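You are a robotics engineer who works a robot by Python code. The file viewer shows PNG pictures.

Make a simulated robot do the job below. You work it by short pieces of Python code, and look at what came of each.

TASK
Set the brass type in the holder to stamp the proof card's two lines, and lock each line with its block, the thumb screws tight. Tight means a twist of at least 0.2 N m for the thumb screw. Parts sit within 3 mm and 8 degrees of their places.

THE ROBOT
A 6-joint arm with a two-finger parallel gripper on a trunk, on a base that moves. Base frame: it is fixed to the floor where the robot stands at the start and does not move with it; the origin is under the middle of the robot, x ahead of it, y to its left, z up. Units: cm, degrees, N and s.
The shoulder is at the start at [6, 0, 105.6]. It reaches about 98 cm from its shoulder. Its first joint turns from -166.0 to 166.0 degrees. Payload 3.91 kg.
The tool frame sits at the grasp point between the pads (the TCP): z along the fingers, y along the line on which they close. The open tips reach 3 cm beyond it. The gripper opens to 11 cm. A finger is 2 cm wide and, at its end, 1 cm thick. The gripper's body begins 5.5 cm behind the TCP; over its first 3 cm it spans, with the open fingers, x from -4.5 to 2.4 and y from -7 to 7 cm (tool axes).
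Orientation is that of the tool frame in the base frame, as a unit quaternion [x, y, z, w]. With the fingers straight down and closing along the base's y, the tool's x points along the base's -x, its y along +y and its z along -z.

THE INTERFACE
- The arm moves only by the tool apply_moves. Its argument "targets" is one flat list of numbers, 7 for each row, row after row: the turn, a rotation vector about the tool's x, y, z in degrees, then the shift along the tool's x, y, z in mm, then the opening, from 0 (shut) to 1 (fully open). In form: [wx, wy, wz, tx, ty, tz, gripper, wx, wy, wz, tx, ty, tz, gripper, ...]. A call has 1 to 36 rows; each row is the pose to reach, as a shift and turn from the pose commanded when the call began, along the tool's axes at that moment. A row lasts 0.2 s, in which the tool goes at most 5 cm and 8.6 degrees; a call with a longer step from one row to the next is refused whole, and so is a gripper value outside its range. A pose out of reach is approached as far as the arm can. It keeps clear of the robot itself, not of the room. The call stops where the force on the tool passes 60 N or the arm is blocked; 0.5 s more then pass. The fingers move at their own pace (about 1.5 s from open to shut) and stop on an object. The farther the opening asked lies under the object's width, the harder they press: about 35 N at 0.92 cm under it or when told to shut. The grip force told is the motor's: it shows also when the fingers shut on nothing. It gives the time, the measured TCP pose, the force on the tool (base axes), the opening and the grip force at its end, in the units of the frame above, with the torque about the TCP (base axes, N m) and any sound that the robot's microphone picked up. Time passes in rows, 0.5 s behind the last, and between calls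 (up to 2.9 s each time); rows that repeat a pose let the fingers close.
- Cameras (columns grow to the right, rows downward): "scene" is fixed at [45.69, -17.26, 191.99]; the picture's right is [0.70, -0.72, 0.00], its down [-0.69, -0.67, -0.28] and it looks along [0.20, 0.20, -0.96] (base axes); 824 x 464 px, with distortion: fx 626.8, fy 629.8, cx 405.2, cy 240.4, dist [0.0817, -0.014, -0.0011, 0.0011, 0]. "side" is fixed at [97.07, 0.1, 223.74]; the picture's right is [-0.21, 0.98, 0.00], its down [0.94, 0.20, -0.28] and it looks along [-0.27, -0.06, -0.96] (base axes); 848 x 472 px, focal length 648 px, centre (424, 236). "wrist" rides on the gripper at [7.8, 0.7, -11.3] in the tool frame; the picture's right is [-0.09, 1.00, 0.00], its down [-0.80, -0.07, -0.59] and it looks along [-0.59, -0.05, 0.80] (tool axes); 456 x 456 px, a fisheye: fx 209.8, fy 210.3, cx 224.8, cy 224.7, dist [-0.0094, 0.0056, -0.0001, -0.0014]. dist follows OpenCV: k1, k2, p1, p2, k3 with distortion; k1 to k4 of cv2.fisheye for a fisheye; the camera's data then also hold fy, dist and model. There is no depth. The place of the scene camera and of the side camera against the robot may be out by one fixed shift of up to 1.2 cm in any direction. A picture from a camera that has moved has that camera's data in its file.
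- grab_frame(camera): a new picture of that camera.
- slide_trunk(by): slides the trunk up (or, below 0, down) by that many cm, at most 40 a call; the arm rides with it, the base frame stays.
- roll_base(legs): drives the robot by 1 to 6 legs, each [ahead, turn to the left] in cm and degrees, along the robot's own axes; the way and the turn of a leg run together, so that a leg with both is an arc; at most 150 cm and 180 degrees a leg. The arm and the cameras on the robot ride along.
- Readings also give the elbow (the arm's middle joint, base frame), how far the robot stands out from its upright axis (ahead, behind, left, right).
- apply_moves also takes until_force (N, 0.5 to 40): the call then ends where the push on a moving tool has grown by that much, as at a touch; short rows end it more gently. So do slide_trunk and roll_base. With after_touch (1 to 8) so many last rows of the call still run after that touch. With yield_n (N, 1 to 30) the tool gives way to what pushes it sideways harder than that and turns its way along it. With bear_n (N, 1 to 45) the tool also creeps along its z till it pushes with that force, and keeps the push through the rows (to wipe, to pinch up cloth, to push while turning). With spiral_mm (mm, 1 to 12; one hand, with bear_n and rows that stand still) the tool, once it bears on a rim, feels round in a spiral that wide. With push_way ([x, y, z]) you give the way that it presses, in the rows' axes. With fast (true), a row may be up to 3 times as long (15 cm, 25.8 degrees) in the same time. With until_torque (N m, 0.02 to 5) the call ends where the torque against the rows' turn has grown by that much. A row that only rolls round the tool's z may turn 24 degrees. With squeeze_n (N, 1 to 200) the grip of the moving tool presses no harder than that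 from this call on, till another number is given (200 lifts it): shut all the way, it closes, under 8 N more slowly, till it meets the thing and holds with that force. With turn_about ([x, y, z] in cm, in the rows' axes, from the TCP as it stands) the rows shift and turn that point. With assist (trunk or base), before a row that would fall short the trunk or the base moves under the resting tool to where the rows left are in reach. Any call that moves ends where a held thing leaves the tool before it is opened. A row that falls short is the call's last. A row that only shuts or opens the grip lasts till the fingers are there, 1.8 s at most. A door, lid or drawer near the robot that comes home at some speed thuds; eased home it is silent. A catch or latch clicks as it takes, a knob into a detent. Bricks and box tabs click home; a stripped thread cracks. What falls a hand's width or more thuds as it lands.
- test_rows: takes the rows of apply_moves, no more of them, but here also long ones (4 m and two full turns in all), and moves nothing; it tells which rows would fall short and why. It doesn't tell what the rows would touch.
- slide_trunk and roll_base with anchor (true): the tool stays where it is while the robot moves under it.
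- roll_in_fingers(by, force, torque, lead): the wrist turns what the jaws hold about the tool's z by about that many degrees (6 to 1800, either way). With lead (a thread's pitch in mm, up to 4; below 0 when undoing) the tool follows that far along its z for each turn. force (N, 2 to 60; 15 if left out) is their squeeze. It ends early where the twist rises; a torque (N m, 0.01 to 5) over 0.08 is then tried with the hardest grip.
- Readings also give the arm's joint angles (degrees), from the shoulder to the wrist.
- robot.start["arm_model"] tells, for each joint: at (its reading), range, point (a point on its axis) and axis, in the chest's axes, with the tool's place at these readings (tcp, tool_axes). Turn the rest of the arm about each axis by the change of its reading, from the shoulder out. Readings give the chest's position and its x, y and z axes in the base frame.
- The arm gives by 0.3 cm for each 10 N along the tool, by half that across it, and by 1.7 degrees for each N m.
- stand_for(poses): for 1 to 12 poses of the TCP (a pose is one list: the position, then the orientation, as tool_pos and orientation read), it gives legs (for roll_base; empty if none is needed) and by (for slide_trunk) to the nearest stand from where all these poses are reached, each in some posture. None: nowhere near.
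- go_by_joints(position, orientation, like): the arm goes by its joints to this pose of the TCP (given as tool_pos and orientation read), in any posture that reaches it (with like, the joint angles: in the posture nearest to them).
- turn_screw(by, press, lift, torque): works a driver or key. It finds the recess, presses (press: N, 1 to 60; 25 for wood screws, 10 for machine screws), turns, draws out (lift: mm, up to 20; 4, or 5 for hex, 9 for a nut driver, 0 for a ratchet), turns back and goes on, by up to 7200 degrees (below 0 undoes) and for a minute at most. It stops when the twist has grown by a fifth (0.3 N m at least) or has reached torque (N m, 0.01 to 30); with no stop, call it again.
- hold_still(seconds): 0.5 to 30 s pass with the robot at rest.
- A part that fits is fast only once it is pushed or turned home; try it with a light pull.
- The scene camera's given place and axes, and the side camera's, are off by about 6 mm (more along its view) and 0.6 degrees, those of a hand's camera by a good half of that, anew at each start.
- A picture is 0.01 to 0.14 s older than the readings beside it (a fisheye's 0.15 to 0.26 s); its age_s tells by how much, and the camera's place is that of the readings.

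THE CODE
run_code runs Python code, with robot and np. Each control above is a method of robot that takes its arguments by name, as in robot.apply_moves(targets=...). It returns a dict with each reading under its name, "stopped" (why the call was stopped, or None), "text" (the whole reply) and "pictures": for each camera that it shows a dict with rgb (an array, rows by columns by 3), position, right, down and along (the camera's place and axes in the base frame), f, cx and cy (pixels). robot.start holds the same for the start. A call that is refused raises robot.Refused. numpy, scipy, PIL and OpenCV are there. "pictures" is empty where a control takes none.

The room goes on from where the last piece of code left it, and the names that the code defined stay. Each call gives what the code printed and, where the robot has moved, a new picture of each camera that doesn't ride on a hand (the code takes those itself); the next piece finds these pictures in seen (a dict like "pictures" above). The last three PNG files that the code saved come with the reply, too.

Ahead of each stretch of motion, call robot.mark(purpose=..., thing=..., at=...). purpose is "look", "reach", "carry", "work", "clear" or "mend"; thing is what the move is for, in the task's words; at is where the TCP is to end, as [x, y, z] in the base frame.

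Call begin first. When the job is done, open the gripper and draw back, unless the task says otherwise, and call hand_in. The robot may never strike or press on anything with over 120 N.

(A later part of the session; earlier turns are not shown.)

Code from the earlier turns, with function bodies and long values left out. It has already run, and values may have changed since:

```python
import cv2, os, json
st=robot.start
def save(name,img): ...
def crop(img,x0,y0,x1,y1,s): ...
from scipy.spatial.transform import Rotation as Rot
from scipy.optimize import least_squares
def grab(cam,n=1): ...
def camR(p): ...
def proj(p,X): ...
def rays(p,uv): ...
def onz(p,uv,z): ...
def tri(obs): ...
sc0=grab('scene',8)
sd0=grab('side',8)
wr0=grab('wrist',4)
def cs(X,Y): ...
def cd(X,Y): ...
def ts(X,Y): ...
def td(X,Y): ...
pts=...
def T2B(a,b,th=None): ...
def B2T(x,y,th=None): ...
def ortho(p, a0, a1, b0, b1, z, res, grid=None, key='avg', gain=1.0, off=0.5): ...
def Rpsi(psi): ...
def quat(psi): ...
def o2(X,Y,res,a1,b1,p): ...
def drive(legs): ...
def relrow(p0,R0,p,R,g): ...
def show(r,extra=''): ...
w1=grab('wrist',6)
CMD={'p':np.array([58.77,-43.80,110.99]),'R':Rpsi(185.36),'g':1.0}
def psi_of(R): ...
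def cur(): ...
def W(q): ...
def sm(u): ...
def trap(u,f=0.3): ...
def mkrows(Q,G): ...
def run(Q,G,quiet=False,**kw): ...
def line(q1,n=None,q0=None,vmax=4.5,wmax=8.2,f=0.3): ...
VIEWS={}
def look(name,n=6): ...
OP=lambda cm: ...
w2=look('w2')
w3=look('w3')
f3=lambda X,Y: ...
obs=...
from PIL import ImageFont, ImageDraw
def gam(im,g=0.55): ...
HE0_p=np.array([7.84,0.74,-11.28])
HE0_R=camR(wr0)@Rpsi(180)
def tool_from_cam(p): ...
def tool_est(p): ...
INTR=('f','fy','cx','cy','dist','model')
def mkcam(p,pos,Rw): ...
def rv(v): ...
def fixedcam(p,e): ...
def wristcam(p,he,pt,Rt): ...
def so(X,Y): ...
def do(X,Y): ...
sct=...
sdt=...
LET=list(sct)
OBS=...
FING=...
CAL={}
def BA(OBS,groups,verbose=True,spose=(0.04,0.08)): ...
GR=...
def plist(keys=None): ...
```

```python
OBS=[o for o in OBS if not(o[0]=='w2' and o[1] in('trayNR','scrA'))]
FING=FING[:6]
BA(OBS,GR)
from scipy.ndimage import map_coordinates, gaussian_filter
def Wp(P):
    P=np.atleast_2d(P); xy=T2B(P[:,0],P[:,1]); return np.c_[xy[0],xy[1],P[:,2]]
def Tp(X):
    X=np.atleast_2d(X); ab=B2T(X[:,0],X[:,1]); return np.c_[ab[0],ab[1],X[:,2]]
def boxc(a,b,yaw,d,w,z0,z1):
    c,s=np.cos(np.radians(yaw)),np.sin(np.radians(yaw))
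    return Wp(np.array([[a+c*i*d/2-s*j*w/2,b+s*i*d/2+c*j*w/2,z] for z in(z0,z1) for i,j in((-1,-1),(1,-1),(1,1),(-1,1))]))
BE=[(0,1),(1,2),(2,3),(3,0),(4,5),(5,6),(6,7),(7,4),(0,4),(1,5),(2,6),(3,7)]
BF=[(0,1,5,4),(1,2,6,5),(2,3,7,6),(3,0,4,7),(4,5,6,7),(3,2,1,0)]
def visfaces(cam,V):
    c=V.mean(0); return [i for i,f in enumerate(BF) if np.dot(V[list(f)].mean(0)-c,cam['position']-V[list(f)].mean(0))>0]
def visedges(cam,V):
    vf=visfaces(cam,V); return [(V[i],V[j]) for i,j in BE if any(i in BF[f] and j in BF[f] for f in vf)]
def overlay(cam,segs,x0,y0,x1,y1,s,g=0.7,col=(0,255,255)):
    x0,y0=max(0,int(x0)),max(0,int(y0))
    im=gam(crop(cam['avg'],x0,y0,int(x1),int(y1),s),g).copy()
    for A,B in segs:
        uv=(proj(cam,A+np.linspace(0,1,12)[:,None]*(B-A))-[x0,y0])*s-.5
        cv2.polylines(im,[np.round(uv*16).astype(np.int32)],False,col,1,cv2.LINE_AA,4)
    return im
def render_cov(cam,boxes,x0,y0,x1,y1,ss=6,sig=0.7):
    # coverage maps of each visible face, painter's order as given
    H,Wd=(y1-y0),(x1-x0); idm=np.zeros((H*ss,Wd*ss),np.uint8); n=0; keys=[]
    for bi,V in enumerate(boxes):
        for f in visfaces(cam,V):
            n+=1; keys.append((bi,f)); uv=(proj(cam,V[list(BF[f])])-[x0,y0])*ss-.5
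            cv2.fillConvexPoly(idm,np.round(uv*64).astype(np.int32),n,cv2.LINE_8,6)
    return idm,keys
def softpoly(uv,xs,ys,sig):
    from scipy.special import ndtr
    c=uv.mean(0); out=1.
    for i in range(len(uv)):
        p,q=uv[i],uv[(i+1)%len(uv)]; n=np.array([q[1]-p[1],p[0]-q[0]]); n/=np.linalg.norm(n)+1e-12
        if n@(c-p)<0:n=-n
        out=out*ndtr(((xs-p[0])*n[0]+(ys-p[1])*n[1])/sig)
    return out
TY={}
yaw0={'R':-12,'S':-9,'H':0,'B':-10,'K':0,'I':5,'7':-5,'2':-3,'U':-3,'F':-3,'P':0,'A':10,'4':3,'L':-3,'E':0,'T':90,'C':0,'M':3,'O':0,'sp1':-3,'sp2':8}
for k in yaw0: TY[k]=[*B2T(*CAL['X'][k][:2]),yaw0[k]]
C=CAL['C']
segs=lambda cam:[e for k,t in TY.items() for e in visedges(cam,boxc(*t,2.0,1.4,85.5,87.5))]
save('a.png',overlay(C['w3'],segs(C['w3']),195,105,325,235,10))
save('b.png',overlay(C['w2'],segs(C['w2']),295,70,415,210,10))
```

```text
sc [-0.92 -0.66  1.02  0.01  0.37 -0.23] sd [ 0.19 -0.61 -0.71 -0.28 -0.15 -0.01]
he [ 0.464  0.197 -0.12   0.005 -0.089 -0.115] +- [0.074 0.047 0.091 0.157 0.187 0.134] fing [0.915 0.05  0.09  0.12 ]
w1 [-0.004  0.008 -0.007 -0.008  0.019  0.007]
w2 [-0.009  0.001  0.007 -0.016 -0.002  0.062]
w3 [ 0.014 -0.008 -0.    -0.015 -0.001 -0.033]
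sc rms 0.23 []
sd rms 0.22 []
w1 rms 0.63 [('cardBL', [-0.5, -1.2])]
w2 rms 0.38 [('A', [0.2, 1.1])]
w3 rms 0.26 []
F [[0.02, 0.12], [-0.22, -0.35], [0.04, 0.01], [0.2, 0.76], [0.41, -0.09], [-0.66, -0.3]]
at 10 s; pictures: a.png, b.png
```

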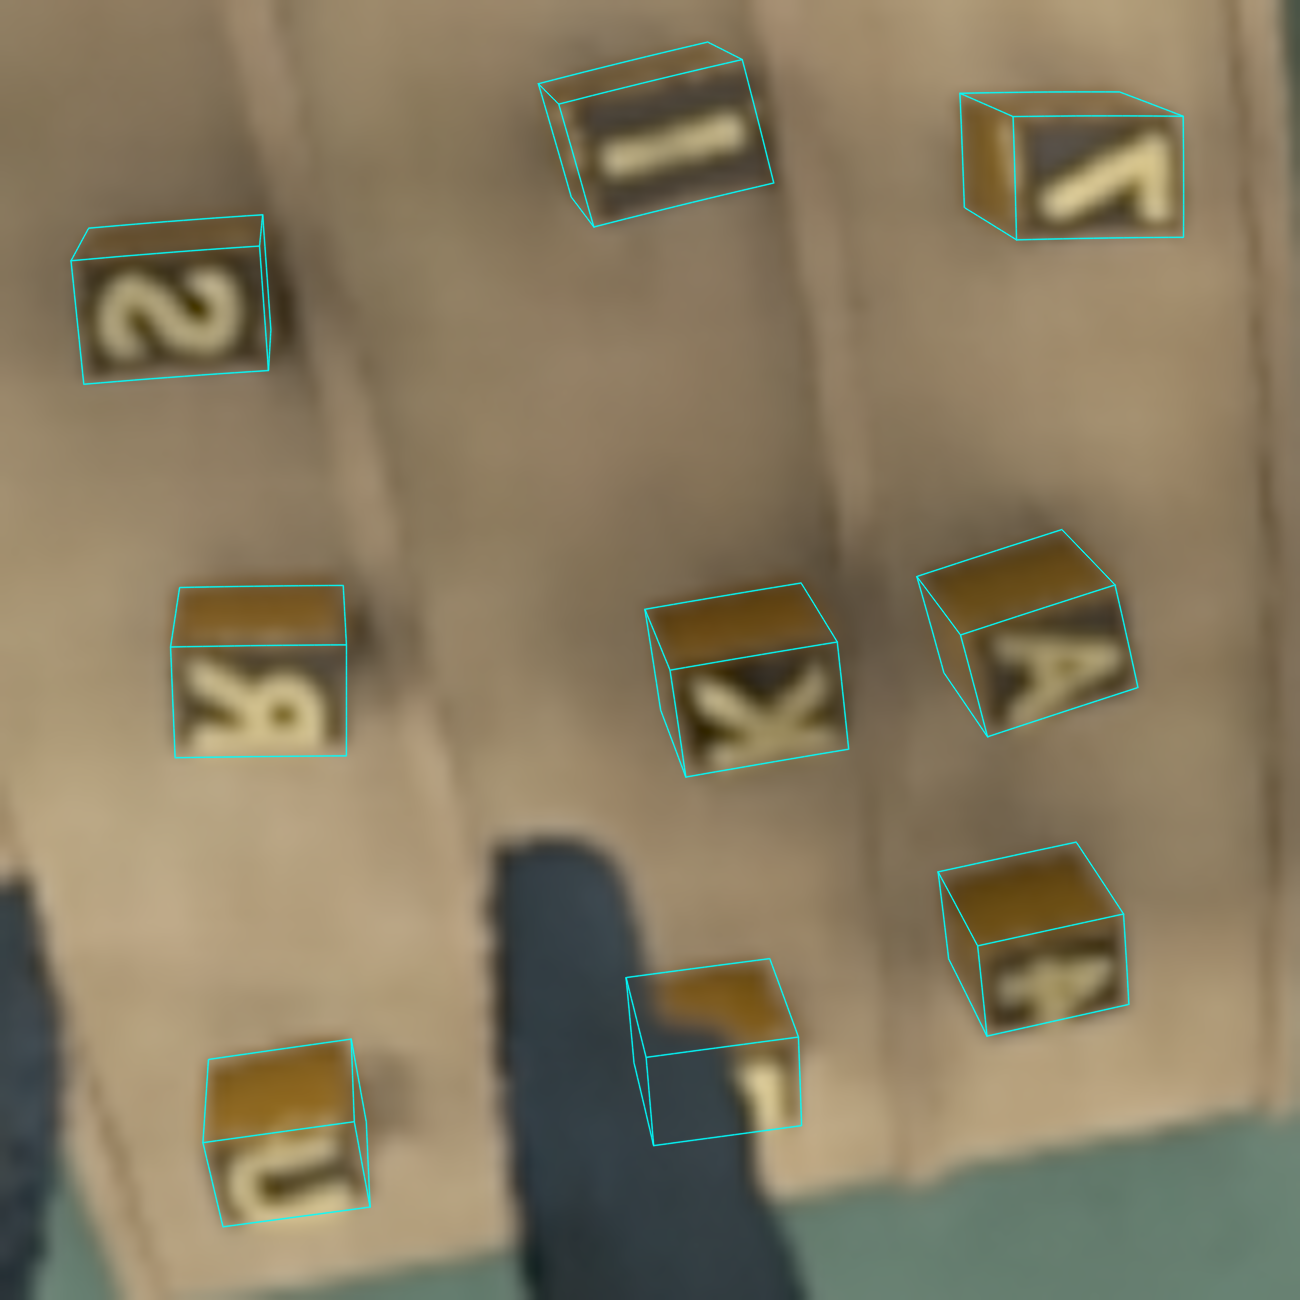

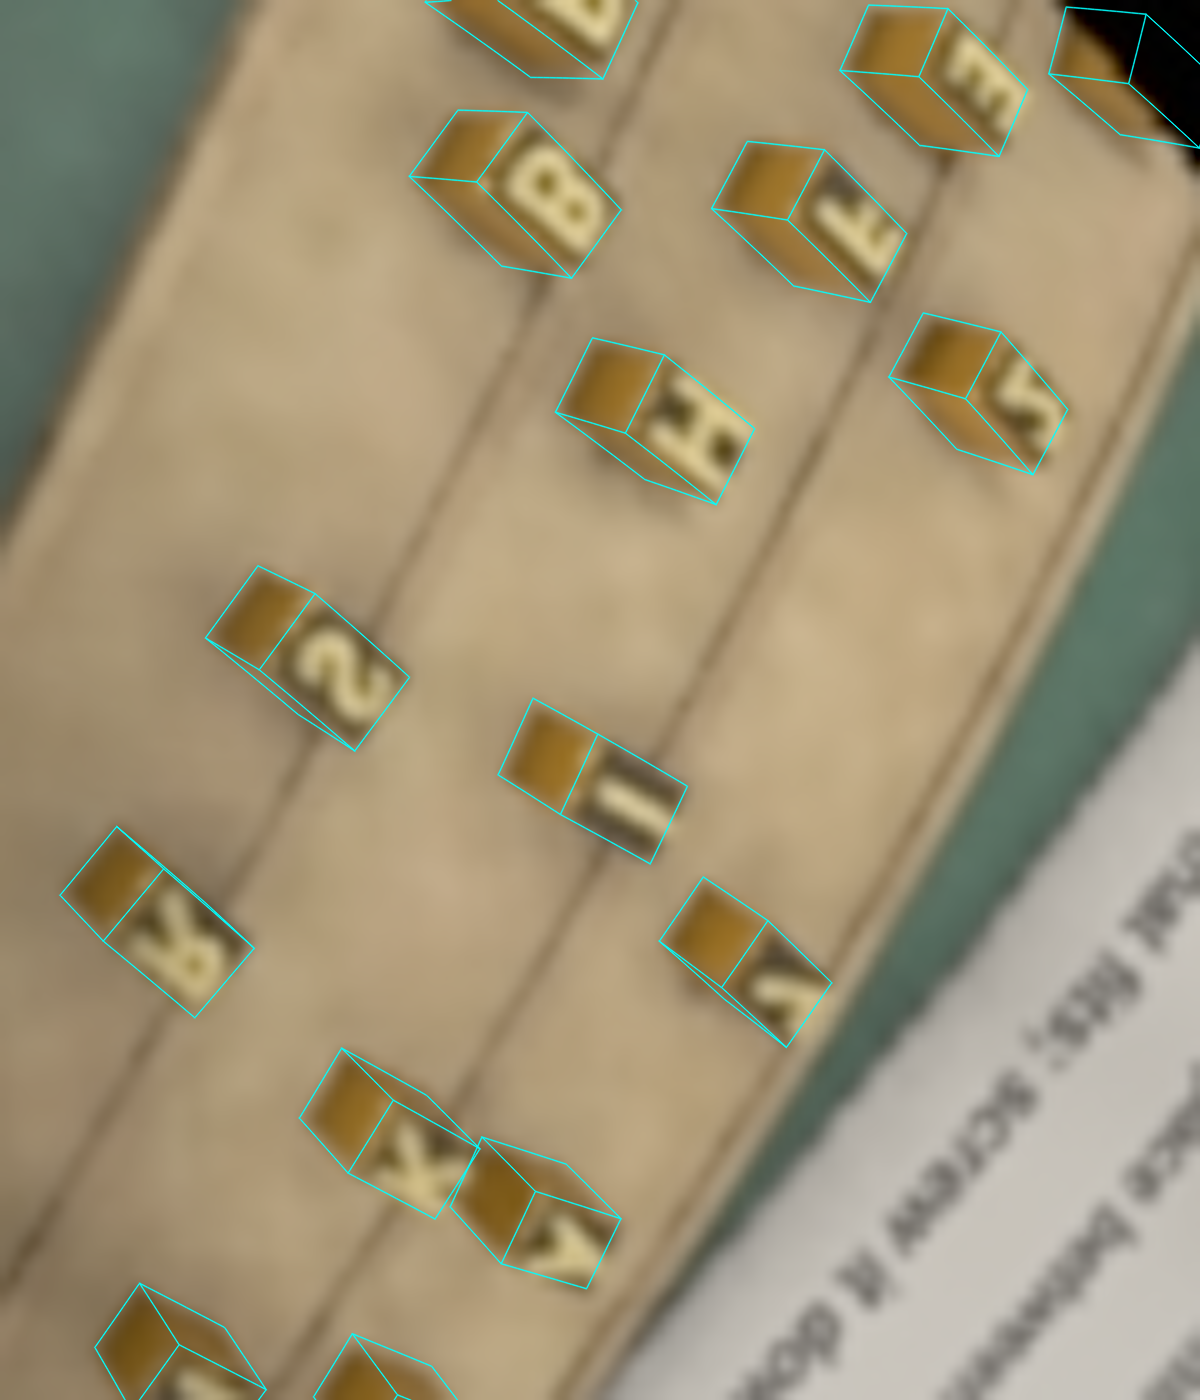

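```python
plist()
save('a.png',np.vstack([ortho(C['sc'],53,65,-9,19,86.9,50,1,gain=1.2),ortho(C['sd'],53,65,-9,19,86.9,50,1,gain=0.95)]))
save('b.png',np.vstack([np.hstack([ortho(C[v],64.5,72.5,-21,-12,86.0,70,1,gain=g),ortho(C[v],53,61,-32.5,-23.5,86.0,70,1,gain=g)]) for v,g in(('sc',1.1),('sd',.9))]))
save('c.png',np.hstack([gam(crop(w1['avg'],365,160,456,215,10),.7),gam(crop(w3['avg'],40,35,95,90,10),.7)]))
```

```text
2 [ 81.62 -35.13] 87.61 +- [0.08 0.1  0.12]
4 [ 81.86 -56.04] 87.61 +- [0.08 0.08 0.12]
7 [ 83.02 -45.86] 87.61 +- [0.08 0.08 0.12]
A [ 81.97 -51.62] 87.61 +- [0.08 0.08 0.12]
B [ 72.37 -37.8 ] 87.61 +- [0.07 0.09 0.12]
C [ 77.79 -23.34] 87.61 +- [0.12 0.14 0.12]
E [ 78.17 -31.25] 87.62 +- [0.1  0.12 0.12]
F [ 77.11 -34.96] 87.62 +- [0.08 0.1  0.12]
H [ 76.17 -39.43] 87.62 +- [0.07 0.09 0.12]
H_farL [63.22 17.17] 86.9 +- [0.21 0.3  0.27]
H_farR [63.2  -6.84] 86.9 +- [0.16 0.2  0.27]
H_nearL [54.91 17.26] 86.9 +- [0.22 0.3  0.27]
H_nearR [54.86 -6.88] 86.9 +- [0.17 0.21 0.27]
I [ 78.28 -44.88] 87.61 +- [0.07 0.08 0.12]
K [ 78.37 -51.65] 87.62 +- [0.07 0.08 0.12]
L [ 77.34 -56.94] 87.62 +- [0.09 0.09 0.12]
M [ 71.18 -26.18] 87.61 +- [0.11 0.13 0.12]
O [ 71.14 -29.49] 87.61 +- [0.1  0.12 0.12]
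P [ 71.34 -35.05] 87.62 +- [0.07 0.09 0.12]
R [ 72.65 -50.38] 87.61 +- [0.06 0.07 0.12]
S [ 72.75 -45.7 ] 87.61 +- [0.06 0.07 0.12]
T [ 75.76 -26.66] 87.61 +- [0.11 0.13 0.12]
U [ 71.48 -57.01] 87.61 +- [0.06 0.08 0.12]
cardBL [ 94.02 -15.16] 85.34 +- [0.16 0.19 0.22]
cardBR [ 86.8  -56.68] 85.34 +- [0.12 0.1  0.22]
hole1 [61.13 14.05] 86.29 +- [0.21 0.3  0.39]
hole2 [56.89 14.05] 86.29 +- [0.22 0.3  0.39]
l1_farR [62.19 -2.3 ] 86.9 +- [0.17 0.22 0.27]
l1_nearR [60.14 -2.33] 86.9 +- [0.17 0.22 0.27]
l2_farR [57.93 -2.29] 86.9 +- [0.17 0.22 0.27]
l2_nearR [55.87 -2.27] 86.9 +- [0.17 0.22 0.27]
longhole [ 69.07 -15.07] 85.47 +- [0.14 0.18 0.27]
scrA [ 57.29 -64.99] 87.78 +- [0.1  0.09 0.18]
scrB [ 57.34 -70.41] 87.78 +- [0.11 0.1  0.18]
shorthole [ 57.3  -27.05] 85.47 +- [0.12 0.14 0.27]
sp1 [ 82.81 -23.8 ] 86.88 +- [0.14 0.15 0.28]
sp2 [ 81.93 -27.99] 86.88 +- [0.13 0.14 0.28]
trayFL [ 85.96 -20.37] 85.66 +- [0.14 0.17 0.16]
trayFR [ 86.42 -60.4 ] 85.66 +- [0.11 0.1  0.16]
trayNL [ 67.99 -20.49] 85.66 +- [0.13 0.16 0.16]
trayNR [ 68.34 -60.54] 85.66 +- [0.07 0.1  0.16]
at 10 s; pictures: a.png, b.png, c.png
```

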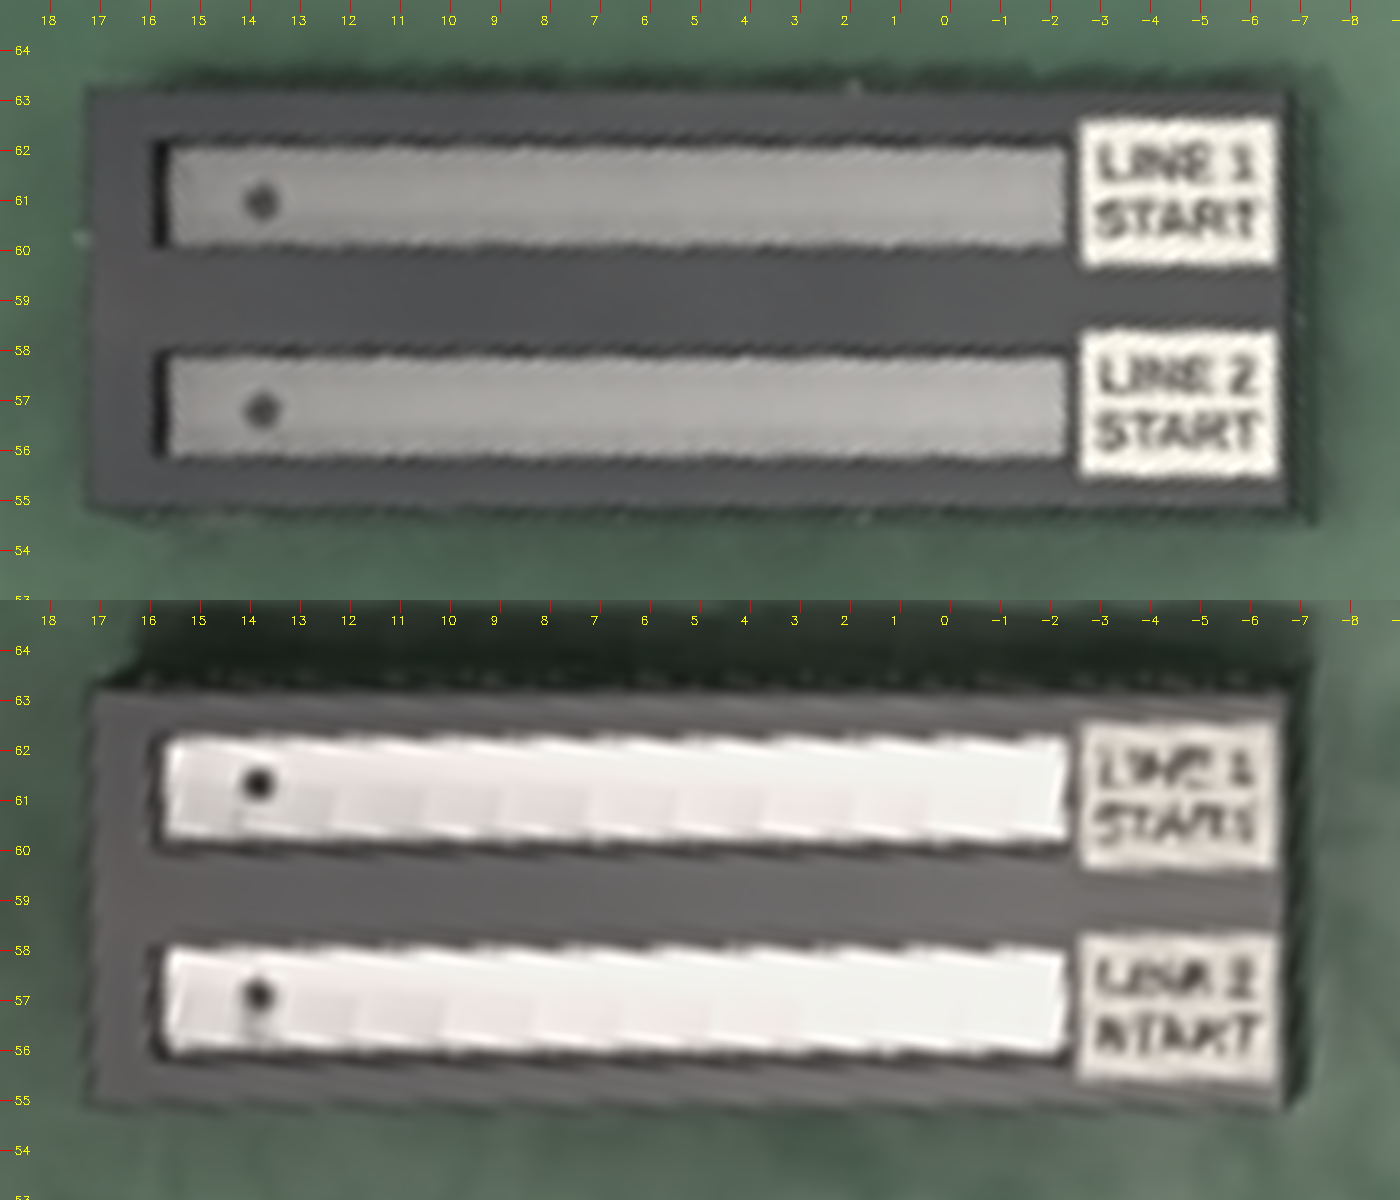

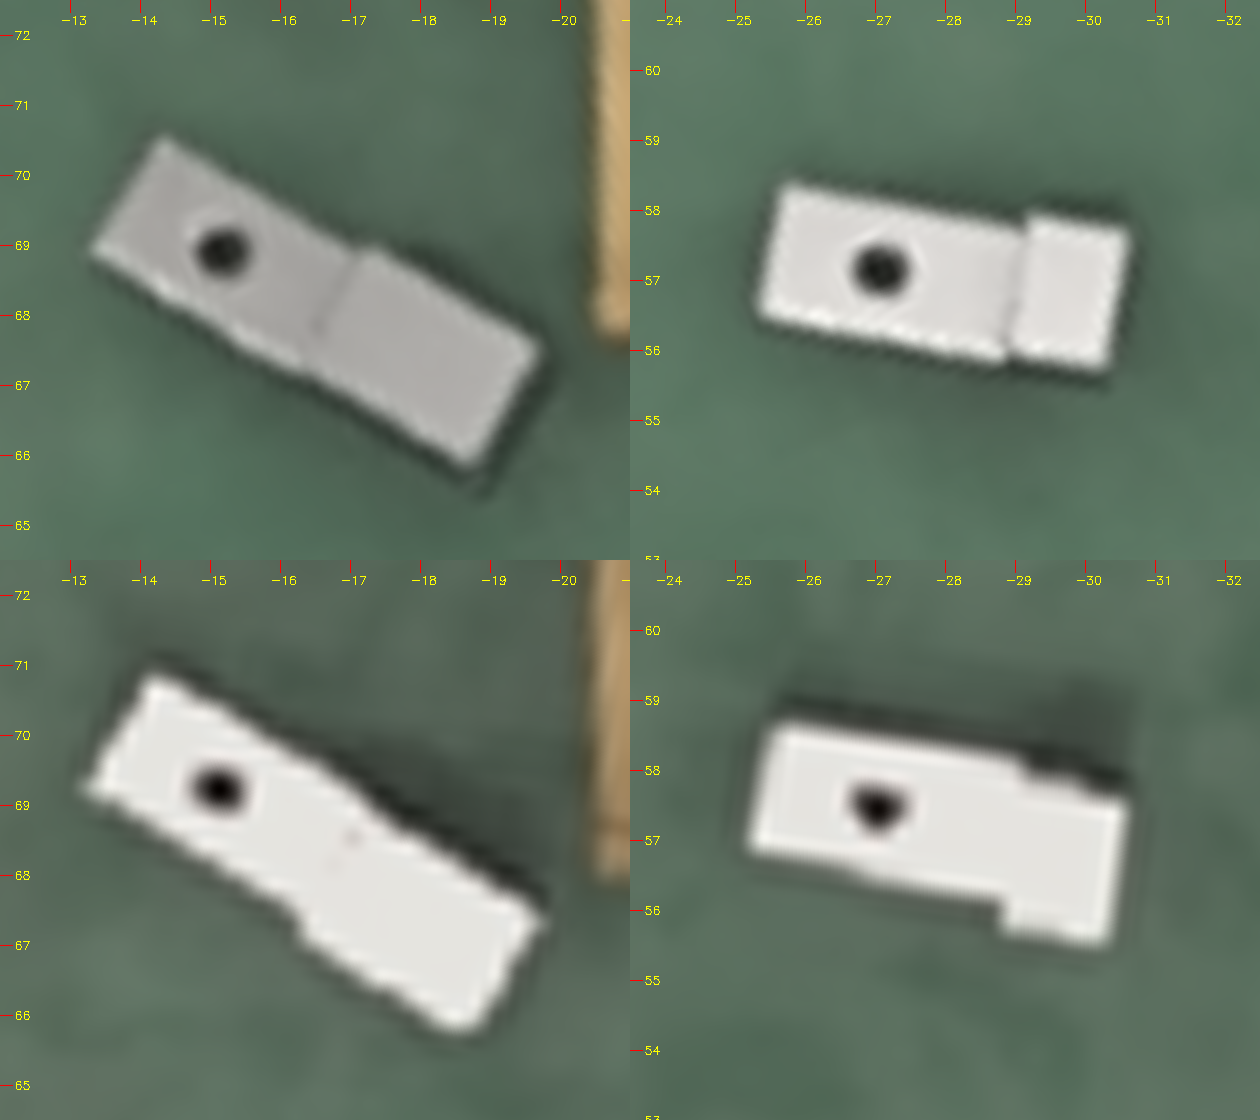

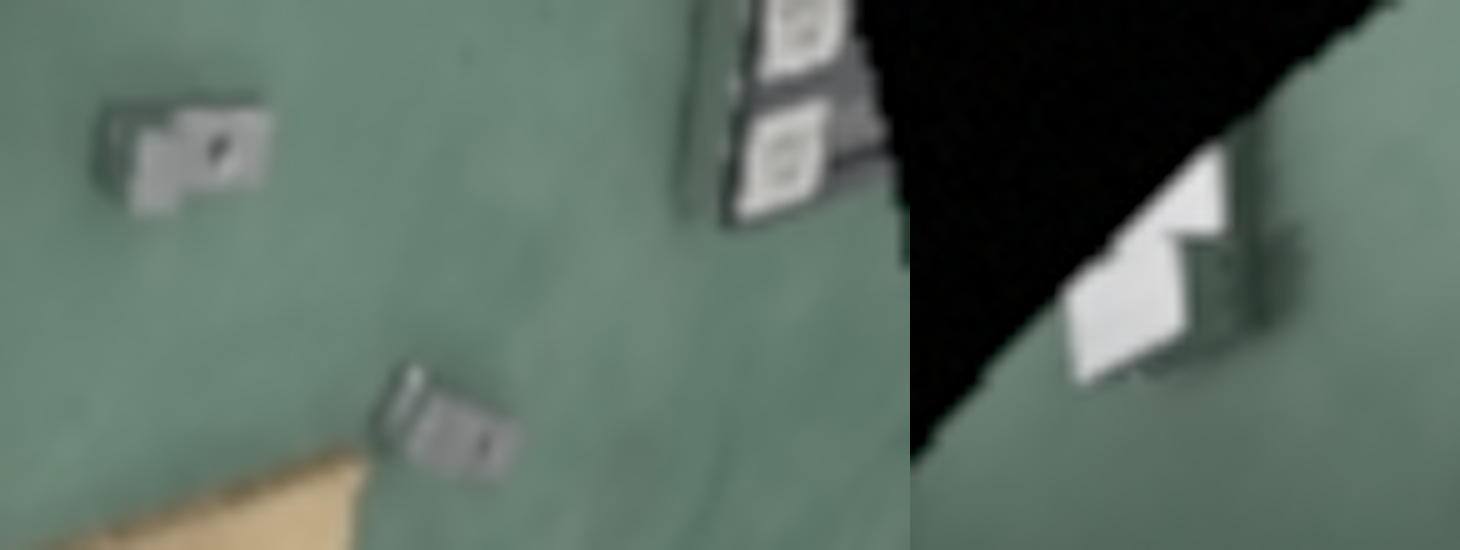

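```python
def tool_of(c):
    he=CAL['he']; Rt=camR(c).T@(HE0_R@rv(he[3:6]).T); return c['position']-Rt@(HE0_p+he[:3]),Rt
def desc(p,R): return np.r_[B2T(*p[:2]),p[2],psi_of(R),np.degrees(B2T(*R[:2,2]))]
np.set_printoptions(suppress=True,linewidth=170)
for v in('w1','w2','w3'):
    w=VIEWS[v];m=w['meas'];c=np.r_[w['cmd'],0,0]
    print(v,'cam',(desc(*tool_from_cam(w))-c).round(2),'meas',(desc(np.array(m['tool_pos']),Rot.from_quat(m['orientation']).as_matrix())-c).round(2),'BA',(desc(*tool_of(C[v]))-c).round(2),m['chest position'],m['joint angles'])
def fit_boxes(items,dims,free_dims=False,sig=0.75,verbose=False):
    """items: {name:(init a,b,yaw,[cams])}; fits box outline; the letter area is masked out"""
    names=list(items); rois=[]
    for k in names:
        t,cams=items[k][:3],items[k][3]
        for cam in cams:
            V=boxc(*t,*dims); uv=proj(cam,V); x0,y0=np.floor(uv.min(0)-3).astype(int); x1,y1=np.ceil(uv.max(0)+3).astype(int)
            ys,xs=np.mgrid[y0:y1,x0:x1]+.5
            hull=cv2.convexHull(uv.astype(np.float32))[:,0].astype(float)
            m=softpoly(hull,xs,ys,1.0)>0.012
            if not k.startswith('sp'):
                L=proj(cam,boxc(*t,1.62,1.25,0,dims[3]+.12)[4:]); m&=softpoly(L,xs,ys,1.0)<0.22
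            m&=np.hypot(xs-228,ys-228)<224 if cam.get('model')=='fisheye' else True
            rois.append((k,cam,xs[m],ys[m],cam['avg'][y0:y1,x0:x1][m],visfaces(cam,V)))
    def res(x):
        dm=x[-4:] if free_dims else dims; out=[]
        for k,cam,xs,ys,I,vf in rois:
            t=x[3*names.index(k):][:3]; uv=proj(cam,boxc(*t,*dm))
            cov=[softpoly(uv[list(BF[f])],xs,ys,sig) for f in vf]
            hull=cv2.convexHull(uv.astype(np.float32),returnPoints=False)[:,0]
            tot=softpoly(uv[hull],xs,ys,sig); s=sum(cov)+1e-9; cov=[c*tot/s for c in cov]
            bg=1-tot; u=(xs-xs.mean())/10; v=(ys-ys.mean())/10
            A=np.c_[tuple(cov)+(bg,bg*u,bg*v,bg*u*v,bg*u*u,bg*v*v)]
            co=np.linalg.solve(A.T@A+1e-2*np.eye(A.shape[1]),A.T@(I-I.mean(0))); e=A@co-(I-I.mean(0))
            Y=e.mean(1); out+=[Y/8,(e[:,0]-e[:,2])/6]
        return np.concatenate(out)
    x0=np.concatenate([items[k][:3] for k in names]+([dims] if free_dims else []))
    s=least_squares(res,x0,loss='soft_l1',diff_step=None,x_scale=np.r_[[.1,.1,3]*len(names),[.1]*(4*free_dims)])
    return {k:s.x[3*i:3*i+3] for i,k in enumerate(names)},(s.x[-4:] if free_dims else dims)
it={k:(*TY[k],[C['w2'],C['w3']]) for k in('R','S','H','B','I','7','2','F','U','P')}
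ft,dm=fit_boxes(it,np.array([2.0,1.4,85.5,87.5]),True)
print(dm.round(3)); 
for k in ft: print(k,ft[k].round(2),(ft[k]-TY[k]).round(2))
```

```text
w1 cam [-0.01  0.01 -0.08  0.03 -0.04  0.1 ] meas [-0.   -0.03  0.04 -0.09 -0.14 -0.08] BA [-0.   -0.   -0.03 -0.02 -0.11  0.01] [22.58, -12.49, 105.6] [51.9, 7.8, 0.0, 108.9, 0.0, 63.4, -51.9]
w2 cam [ 0.23  0.17 -0.07 -0.09 -0.17  0.07] meas [ 0.15  0.19 -0.03 -0.12 -0.25  0.07] BA [ 0.18  0.18 -0.04 -0.04 -0.21  0.05] [22.61, -12.38, 105.63] [27.3, 20.2, 0.0, 104.4, -0.2, 55.5, 23.0]
w3 cam [0.1  0.28 0.02 0.01 0.01 0.01] meas [ 0.15  0.23  0.01  0.18 -0.1  -0.06] BA [ 0.14  0.24  0.01  0.06 -0.05 -0.04] [22.62, -12.38, 105.63] [15.3, 33.2, 0.0, 91.5, 0.0, 55.3, 68.1]
[ 1.891  1.338 85.736 87.436]
R [ 72.64 -50.26  -8.76] [-0.01  0.11  3.24]
S [ 72.74 -45.66  -8.85] [-0.01  0.04  0.15]
H [ 76.18 -39.45  -1.78] [ 0.01 -0.02 -1.78]
B [ 72.39 -37.79  -5.55] [0.01 0.01 4.45]
I [ 78.33 -44.9    3.96] [ 0.05 -0.02 -1.04]
7 [ 83.01 -45.85  -3.44] [-0.01  0.02  1.56]
2 [ 81.7  -35.08  -4.03] [ 0.08  0.05 -1.03]
F [ 77.09 -34.92  -3.55] [-0.02  0.03 -0.55]
U [ 71.44 -56.99  -1.45] [-0.03  0.02  1.55]
P [ 71.28 -35.     0.8 ] [-0.06  0.05  0.8 ]
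at 10 s; pictures: none, as the robot has not moved
```

```python
for k in ft: TY[k]=list(ft[k])
def setcur(q): CMD['p']=W(q);CMD['R']=Rpsi(q[3])
setcur(cur()+[0.15,0.22,0,0.05])
PSI0=109.7; GOFF=0.4
def grip_pose(k,z=89.7,yaw=None,off=GOFF):
    a,b,y=TY[k]; y=y if yaw is None else yaw
    return np.array([a-off*np.sin(np.radians(y)),b+off*np.cos(np.radians(y)),z,PSI0+y])
TY['R'][2]=-9.5; TY['R'][1]=-50.3
g=grip_pose('R'); print(g)
robot.mark(purpose='reach',thing='brass type R',at=W(g).tolist())
q0=cur(); n=8; u=np.arange(1,n+1)/n
Q=np.tile(q0,(n,1)); Q[:,[0,1,3]]+=sm(u/0.6)[:,None]*(g-q0)[[0,1,3]]; Q[:,2]+=sm(u)*(g-q0)[2]
Q=np.vstack([Q,g,g]); G=[OP(3.4)]*(n+1)+[OP(1.4)]
run(Q,G)
w4=look('w4')
save('a.png',gam(crop(w4['avg'],150,130,300,260,9),.7)); save('b.png',gam(crop(w4['avg'],0,0,456,300,3),.8))
```

```text
[ 72.70418728 -49.90548576  89.7        100.2       ]
t 12.4 ab [ 72.72 -49.96] z 89.82 psi 100.30 tilt [-0.16  0.04] F [1.  0.7] -1.1 T [-0.01, -0.01, -0.02] op 1.39 gf 0.0 stop None cmd [ 72.7  -49.91  89.7  100.2 ]
at 12 s; pictures: scene, side, a.png, b.png
```

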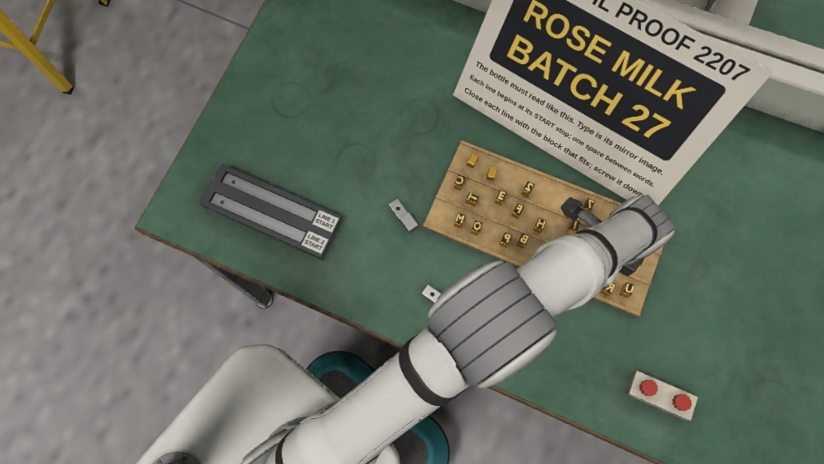

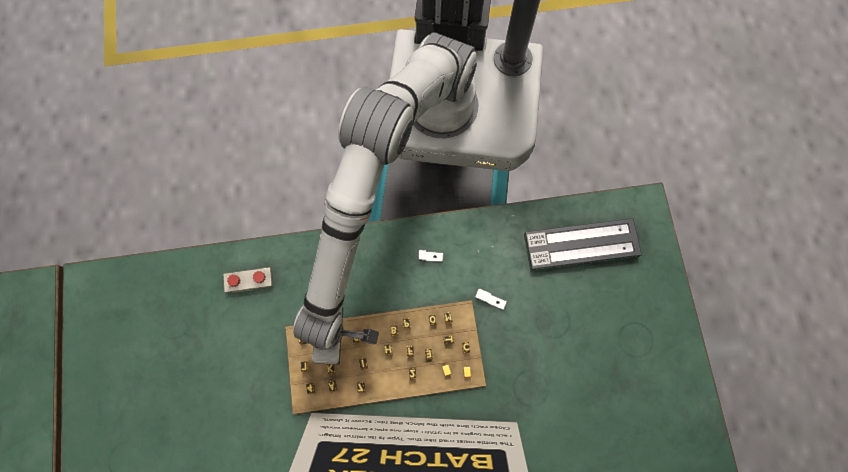

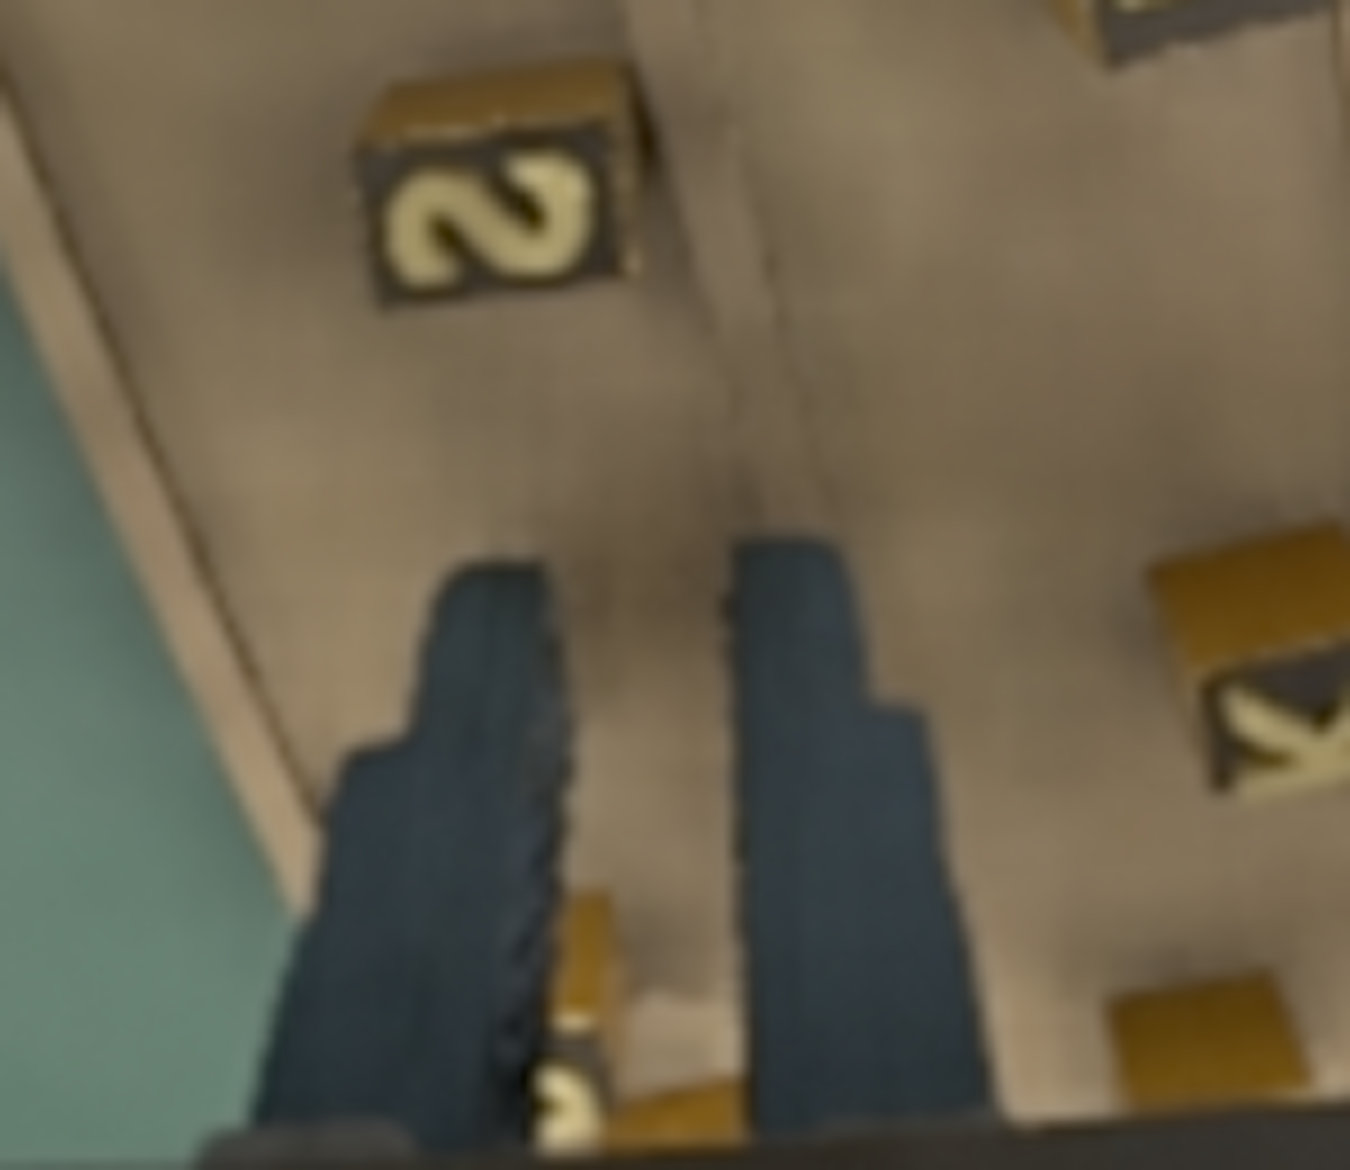

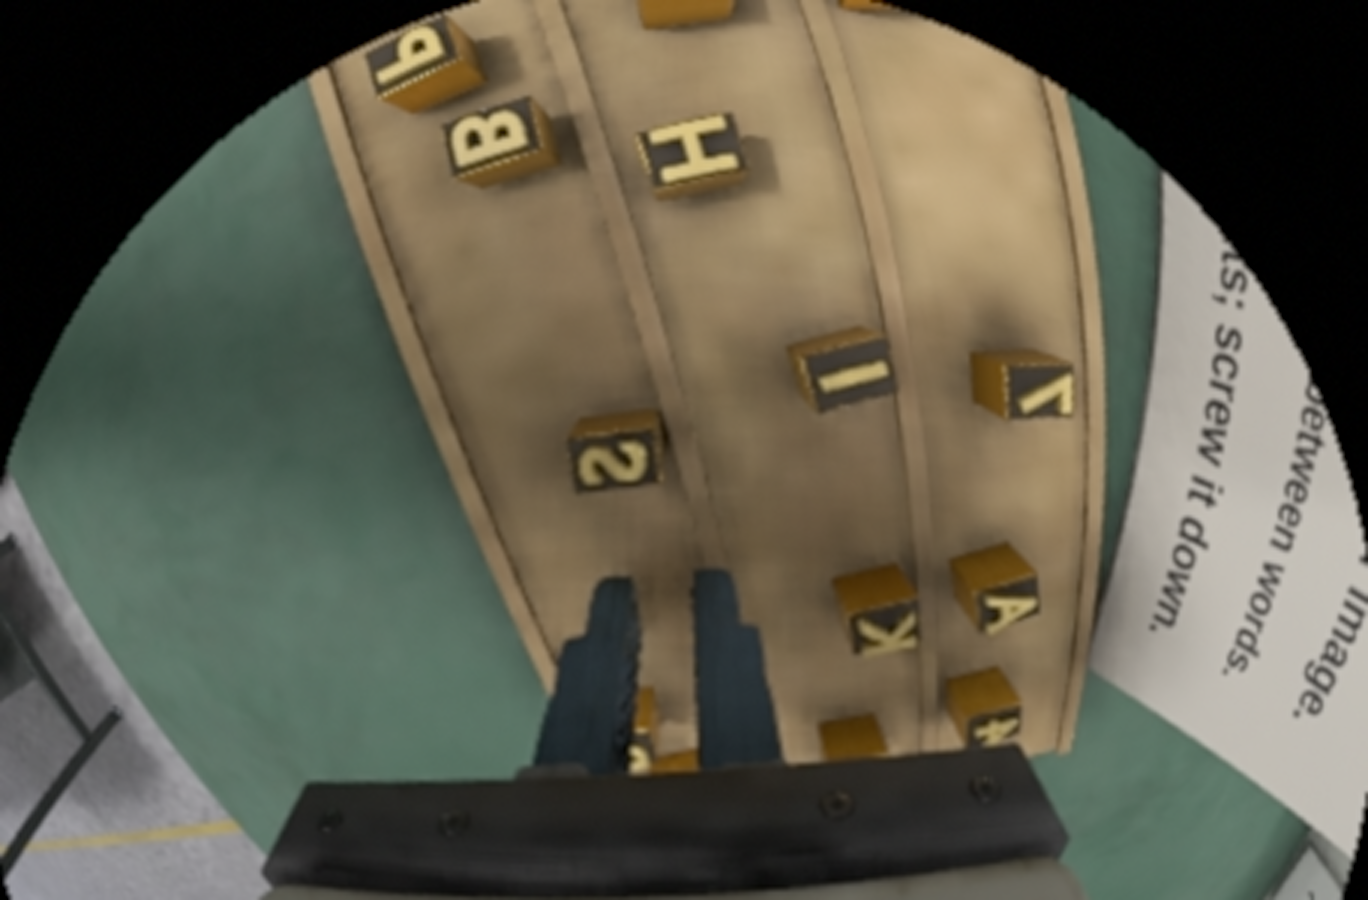

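```python
print(CMD['r']['text'])
def fixedlook(n=6):
    a=grab('scene',n);b=grab('side',n); return fixedcam(a,CAL['x'][0:6]),fixedcam(b,CAL['x'][6:12])
def wcam(w):
    c=wristcam(w,CAL['he'],*tool_est(w)); c['cx']+=CAL['pp'][0];c['cy']+=CAL['pp'][1]; return c
s1,d1=fixedlook()
save('a.png',np.hstack([ortho(C['sc'],67,80,-61,-47,87.6,50,1,gain=1.3),ortho(s1,67,80,-61,-47,87.6,50,1,gain=1.3)]))
c4=wcam(w4)
def fingersegs(c,op):
    p,R=tool_of(c); S=[]
    for sy in(-1,1):
        V=np.array([[sx,sy*(op/2+t),z] for z in(3,1) for sx,t in((-1,0),(1,0),(1,1),(-1,1))])@R.T+p
        S+=[(V[i],V[j]) for i,j in BE]
    return S
sg=[e for k,t in TY.items() for e in visedges(c4,boxc(*t,2.0,1.4,85.55,87.5))]+fingersegs(c4,1.39)
save('b.png',overlay(c4,sg,170,100,360,262,7))
```

```text
time: 12.4
tool_pos: [85.3, -22.52, 89.82]
orientation: [0.641, 0.768, -0.001, -0.001]
force: [0.7, 1.0, -1.1]
mean force: [-0.02, 0.04, 0.11]
ft_torque: [-0.01, -0.01, -0.02]
opening: 1.39
grip_force: 0.0
joint angles: [16.1, 40.3, 0.0, 94.5, -0.1, 45.4, 69.0]
elbow: [56.99, -17.11, 133.68]
joints allow a turn about the tool's z of: [100.0, -240.0]
trunk travel left (down, up): [-48.1, 12.9]
robot x, y, heading: [22.71, -12.2, 5.4]
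stands out: [67.2, 26.0, 26.3, 26.3]
chest position: [22.62, -12.38, 105.63]
chest axes: [[0.9956, 0.0939, -0.0002], [-0.0939, 0.9956, 0.0], [0.0002, 0.0, 1.0]]
at 12 s; pictures: a.png, b.png
```

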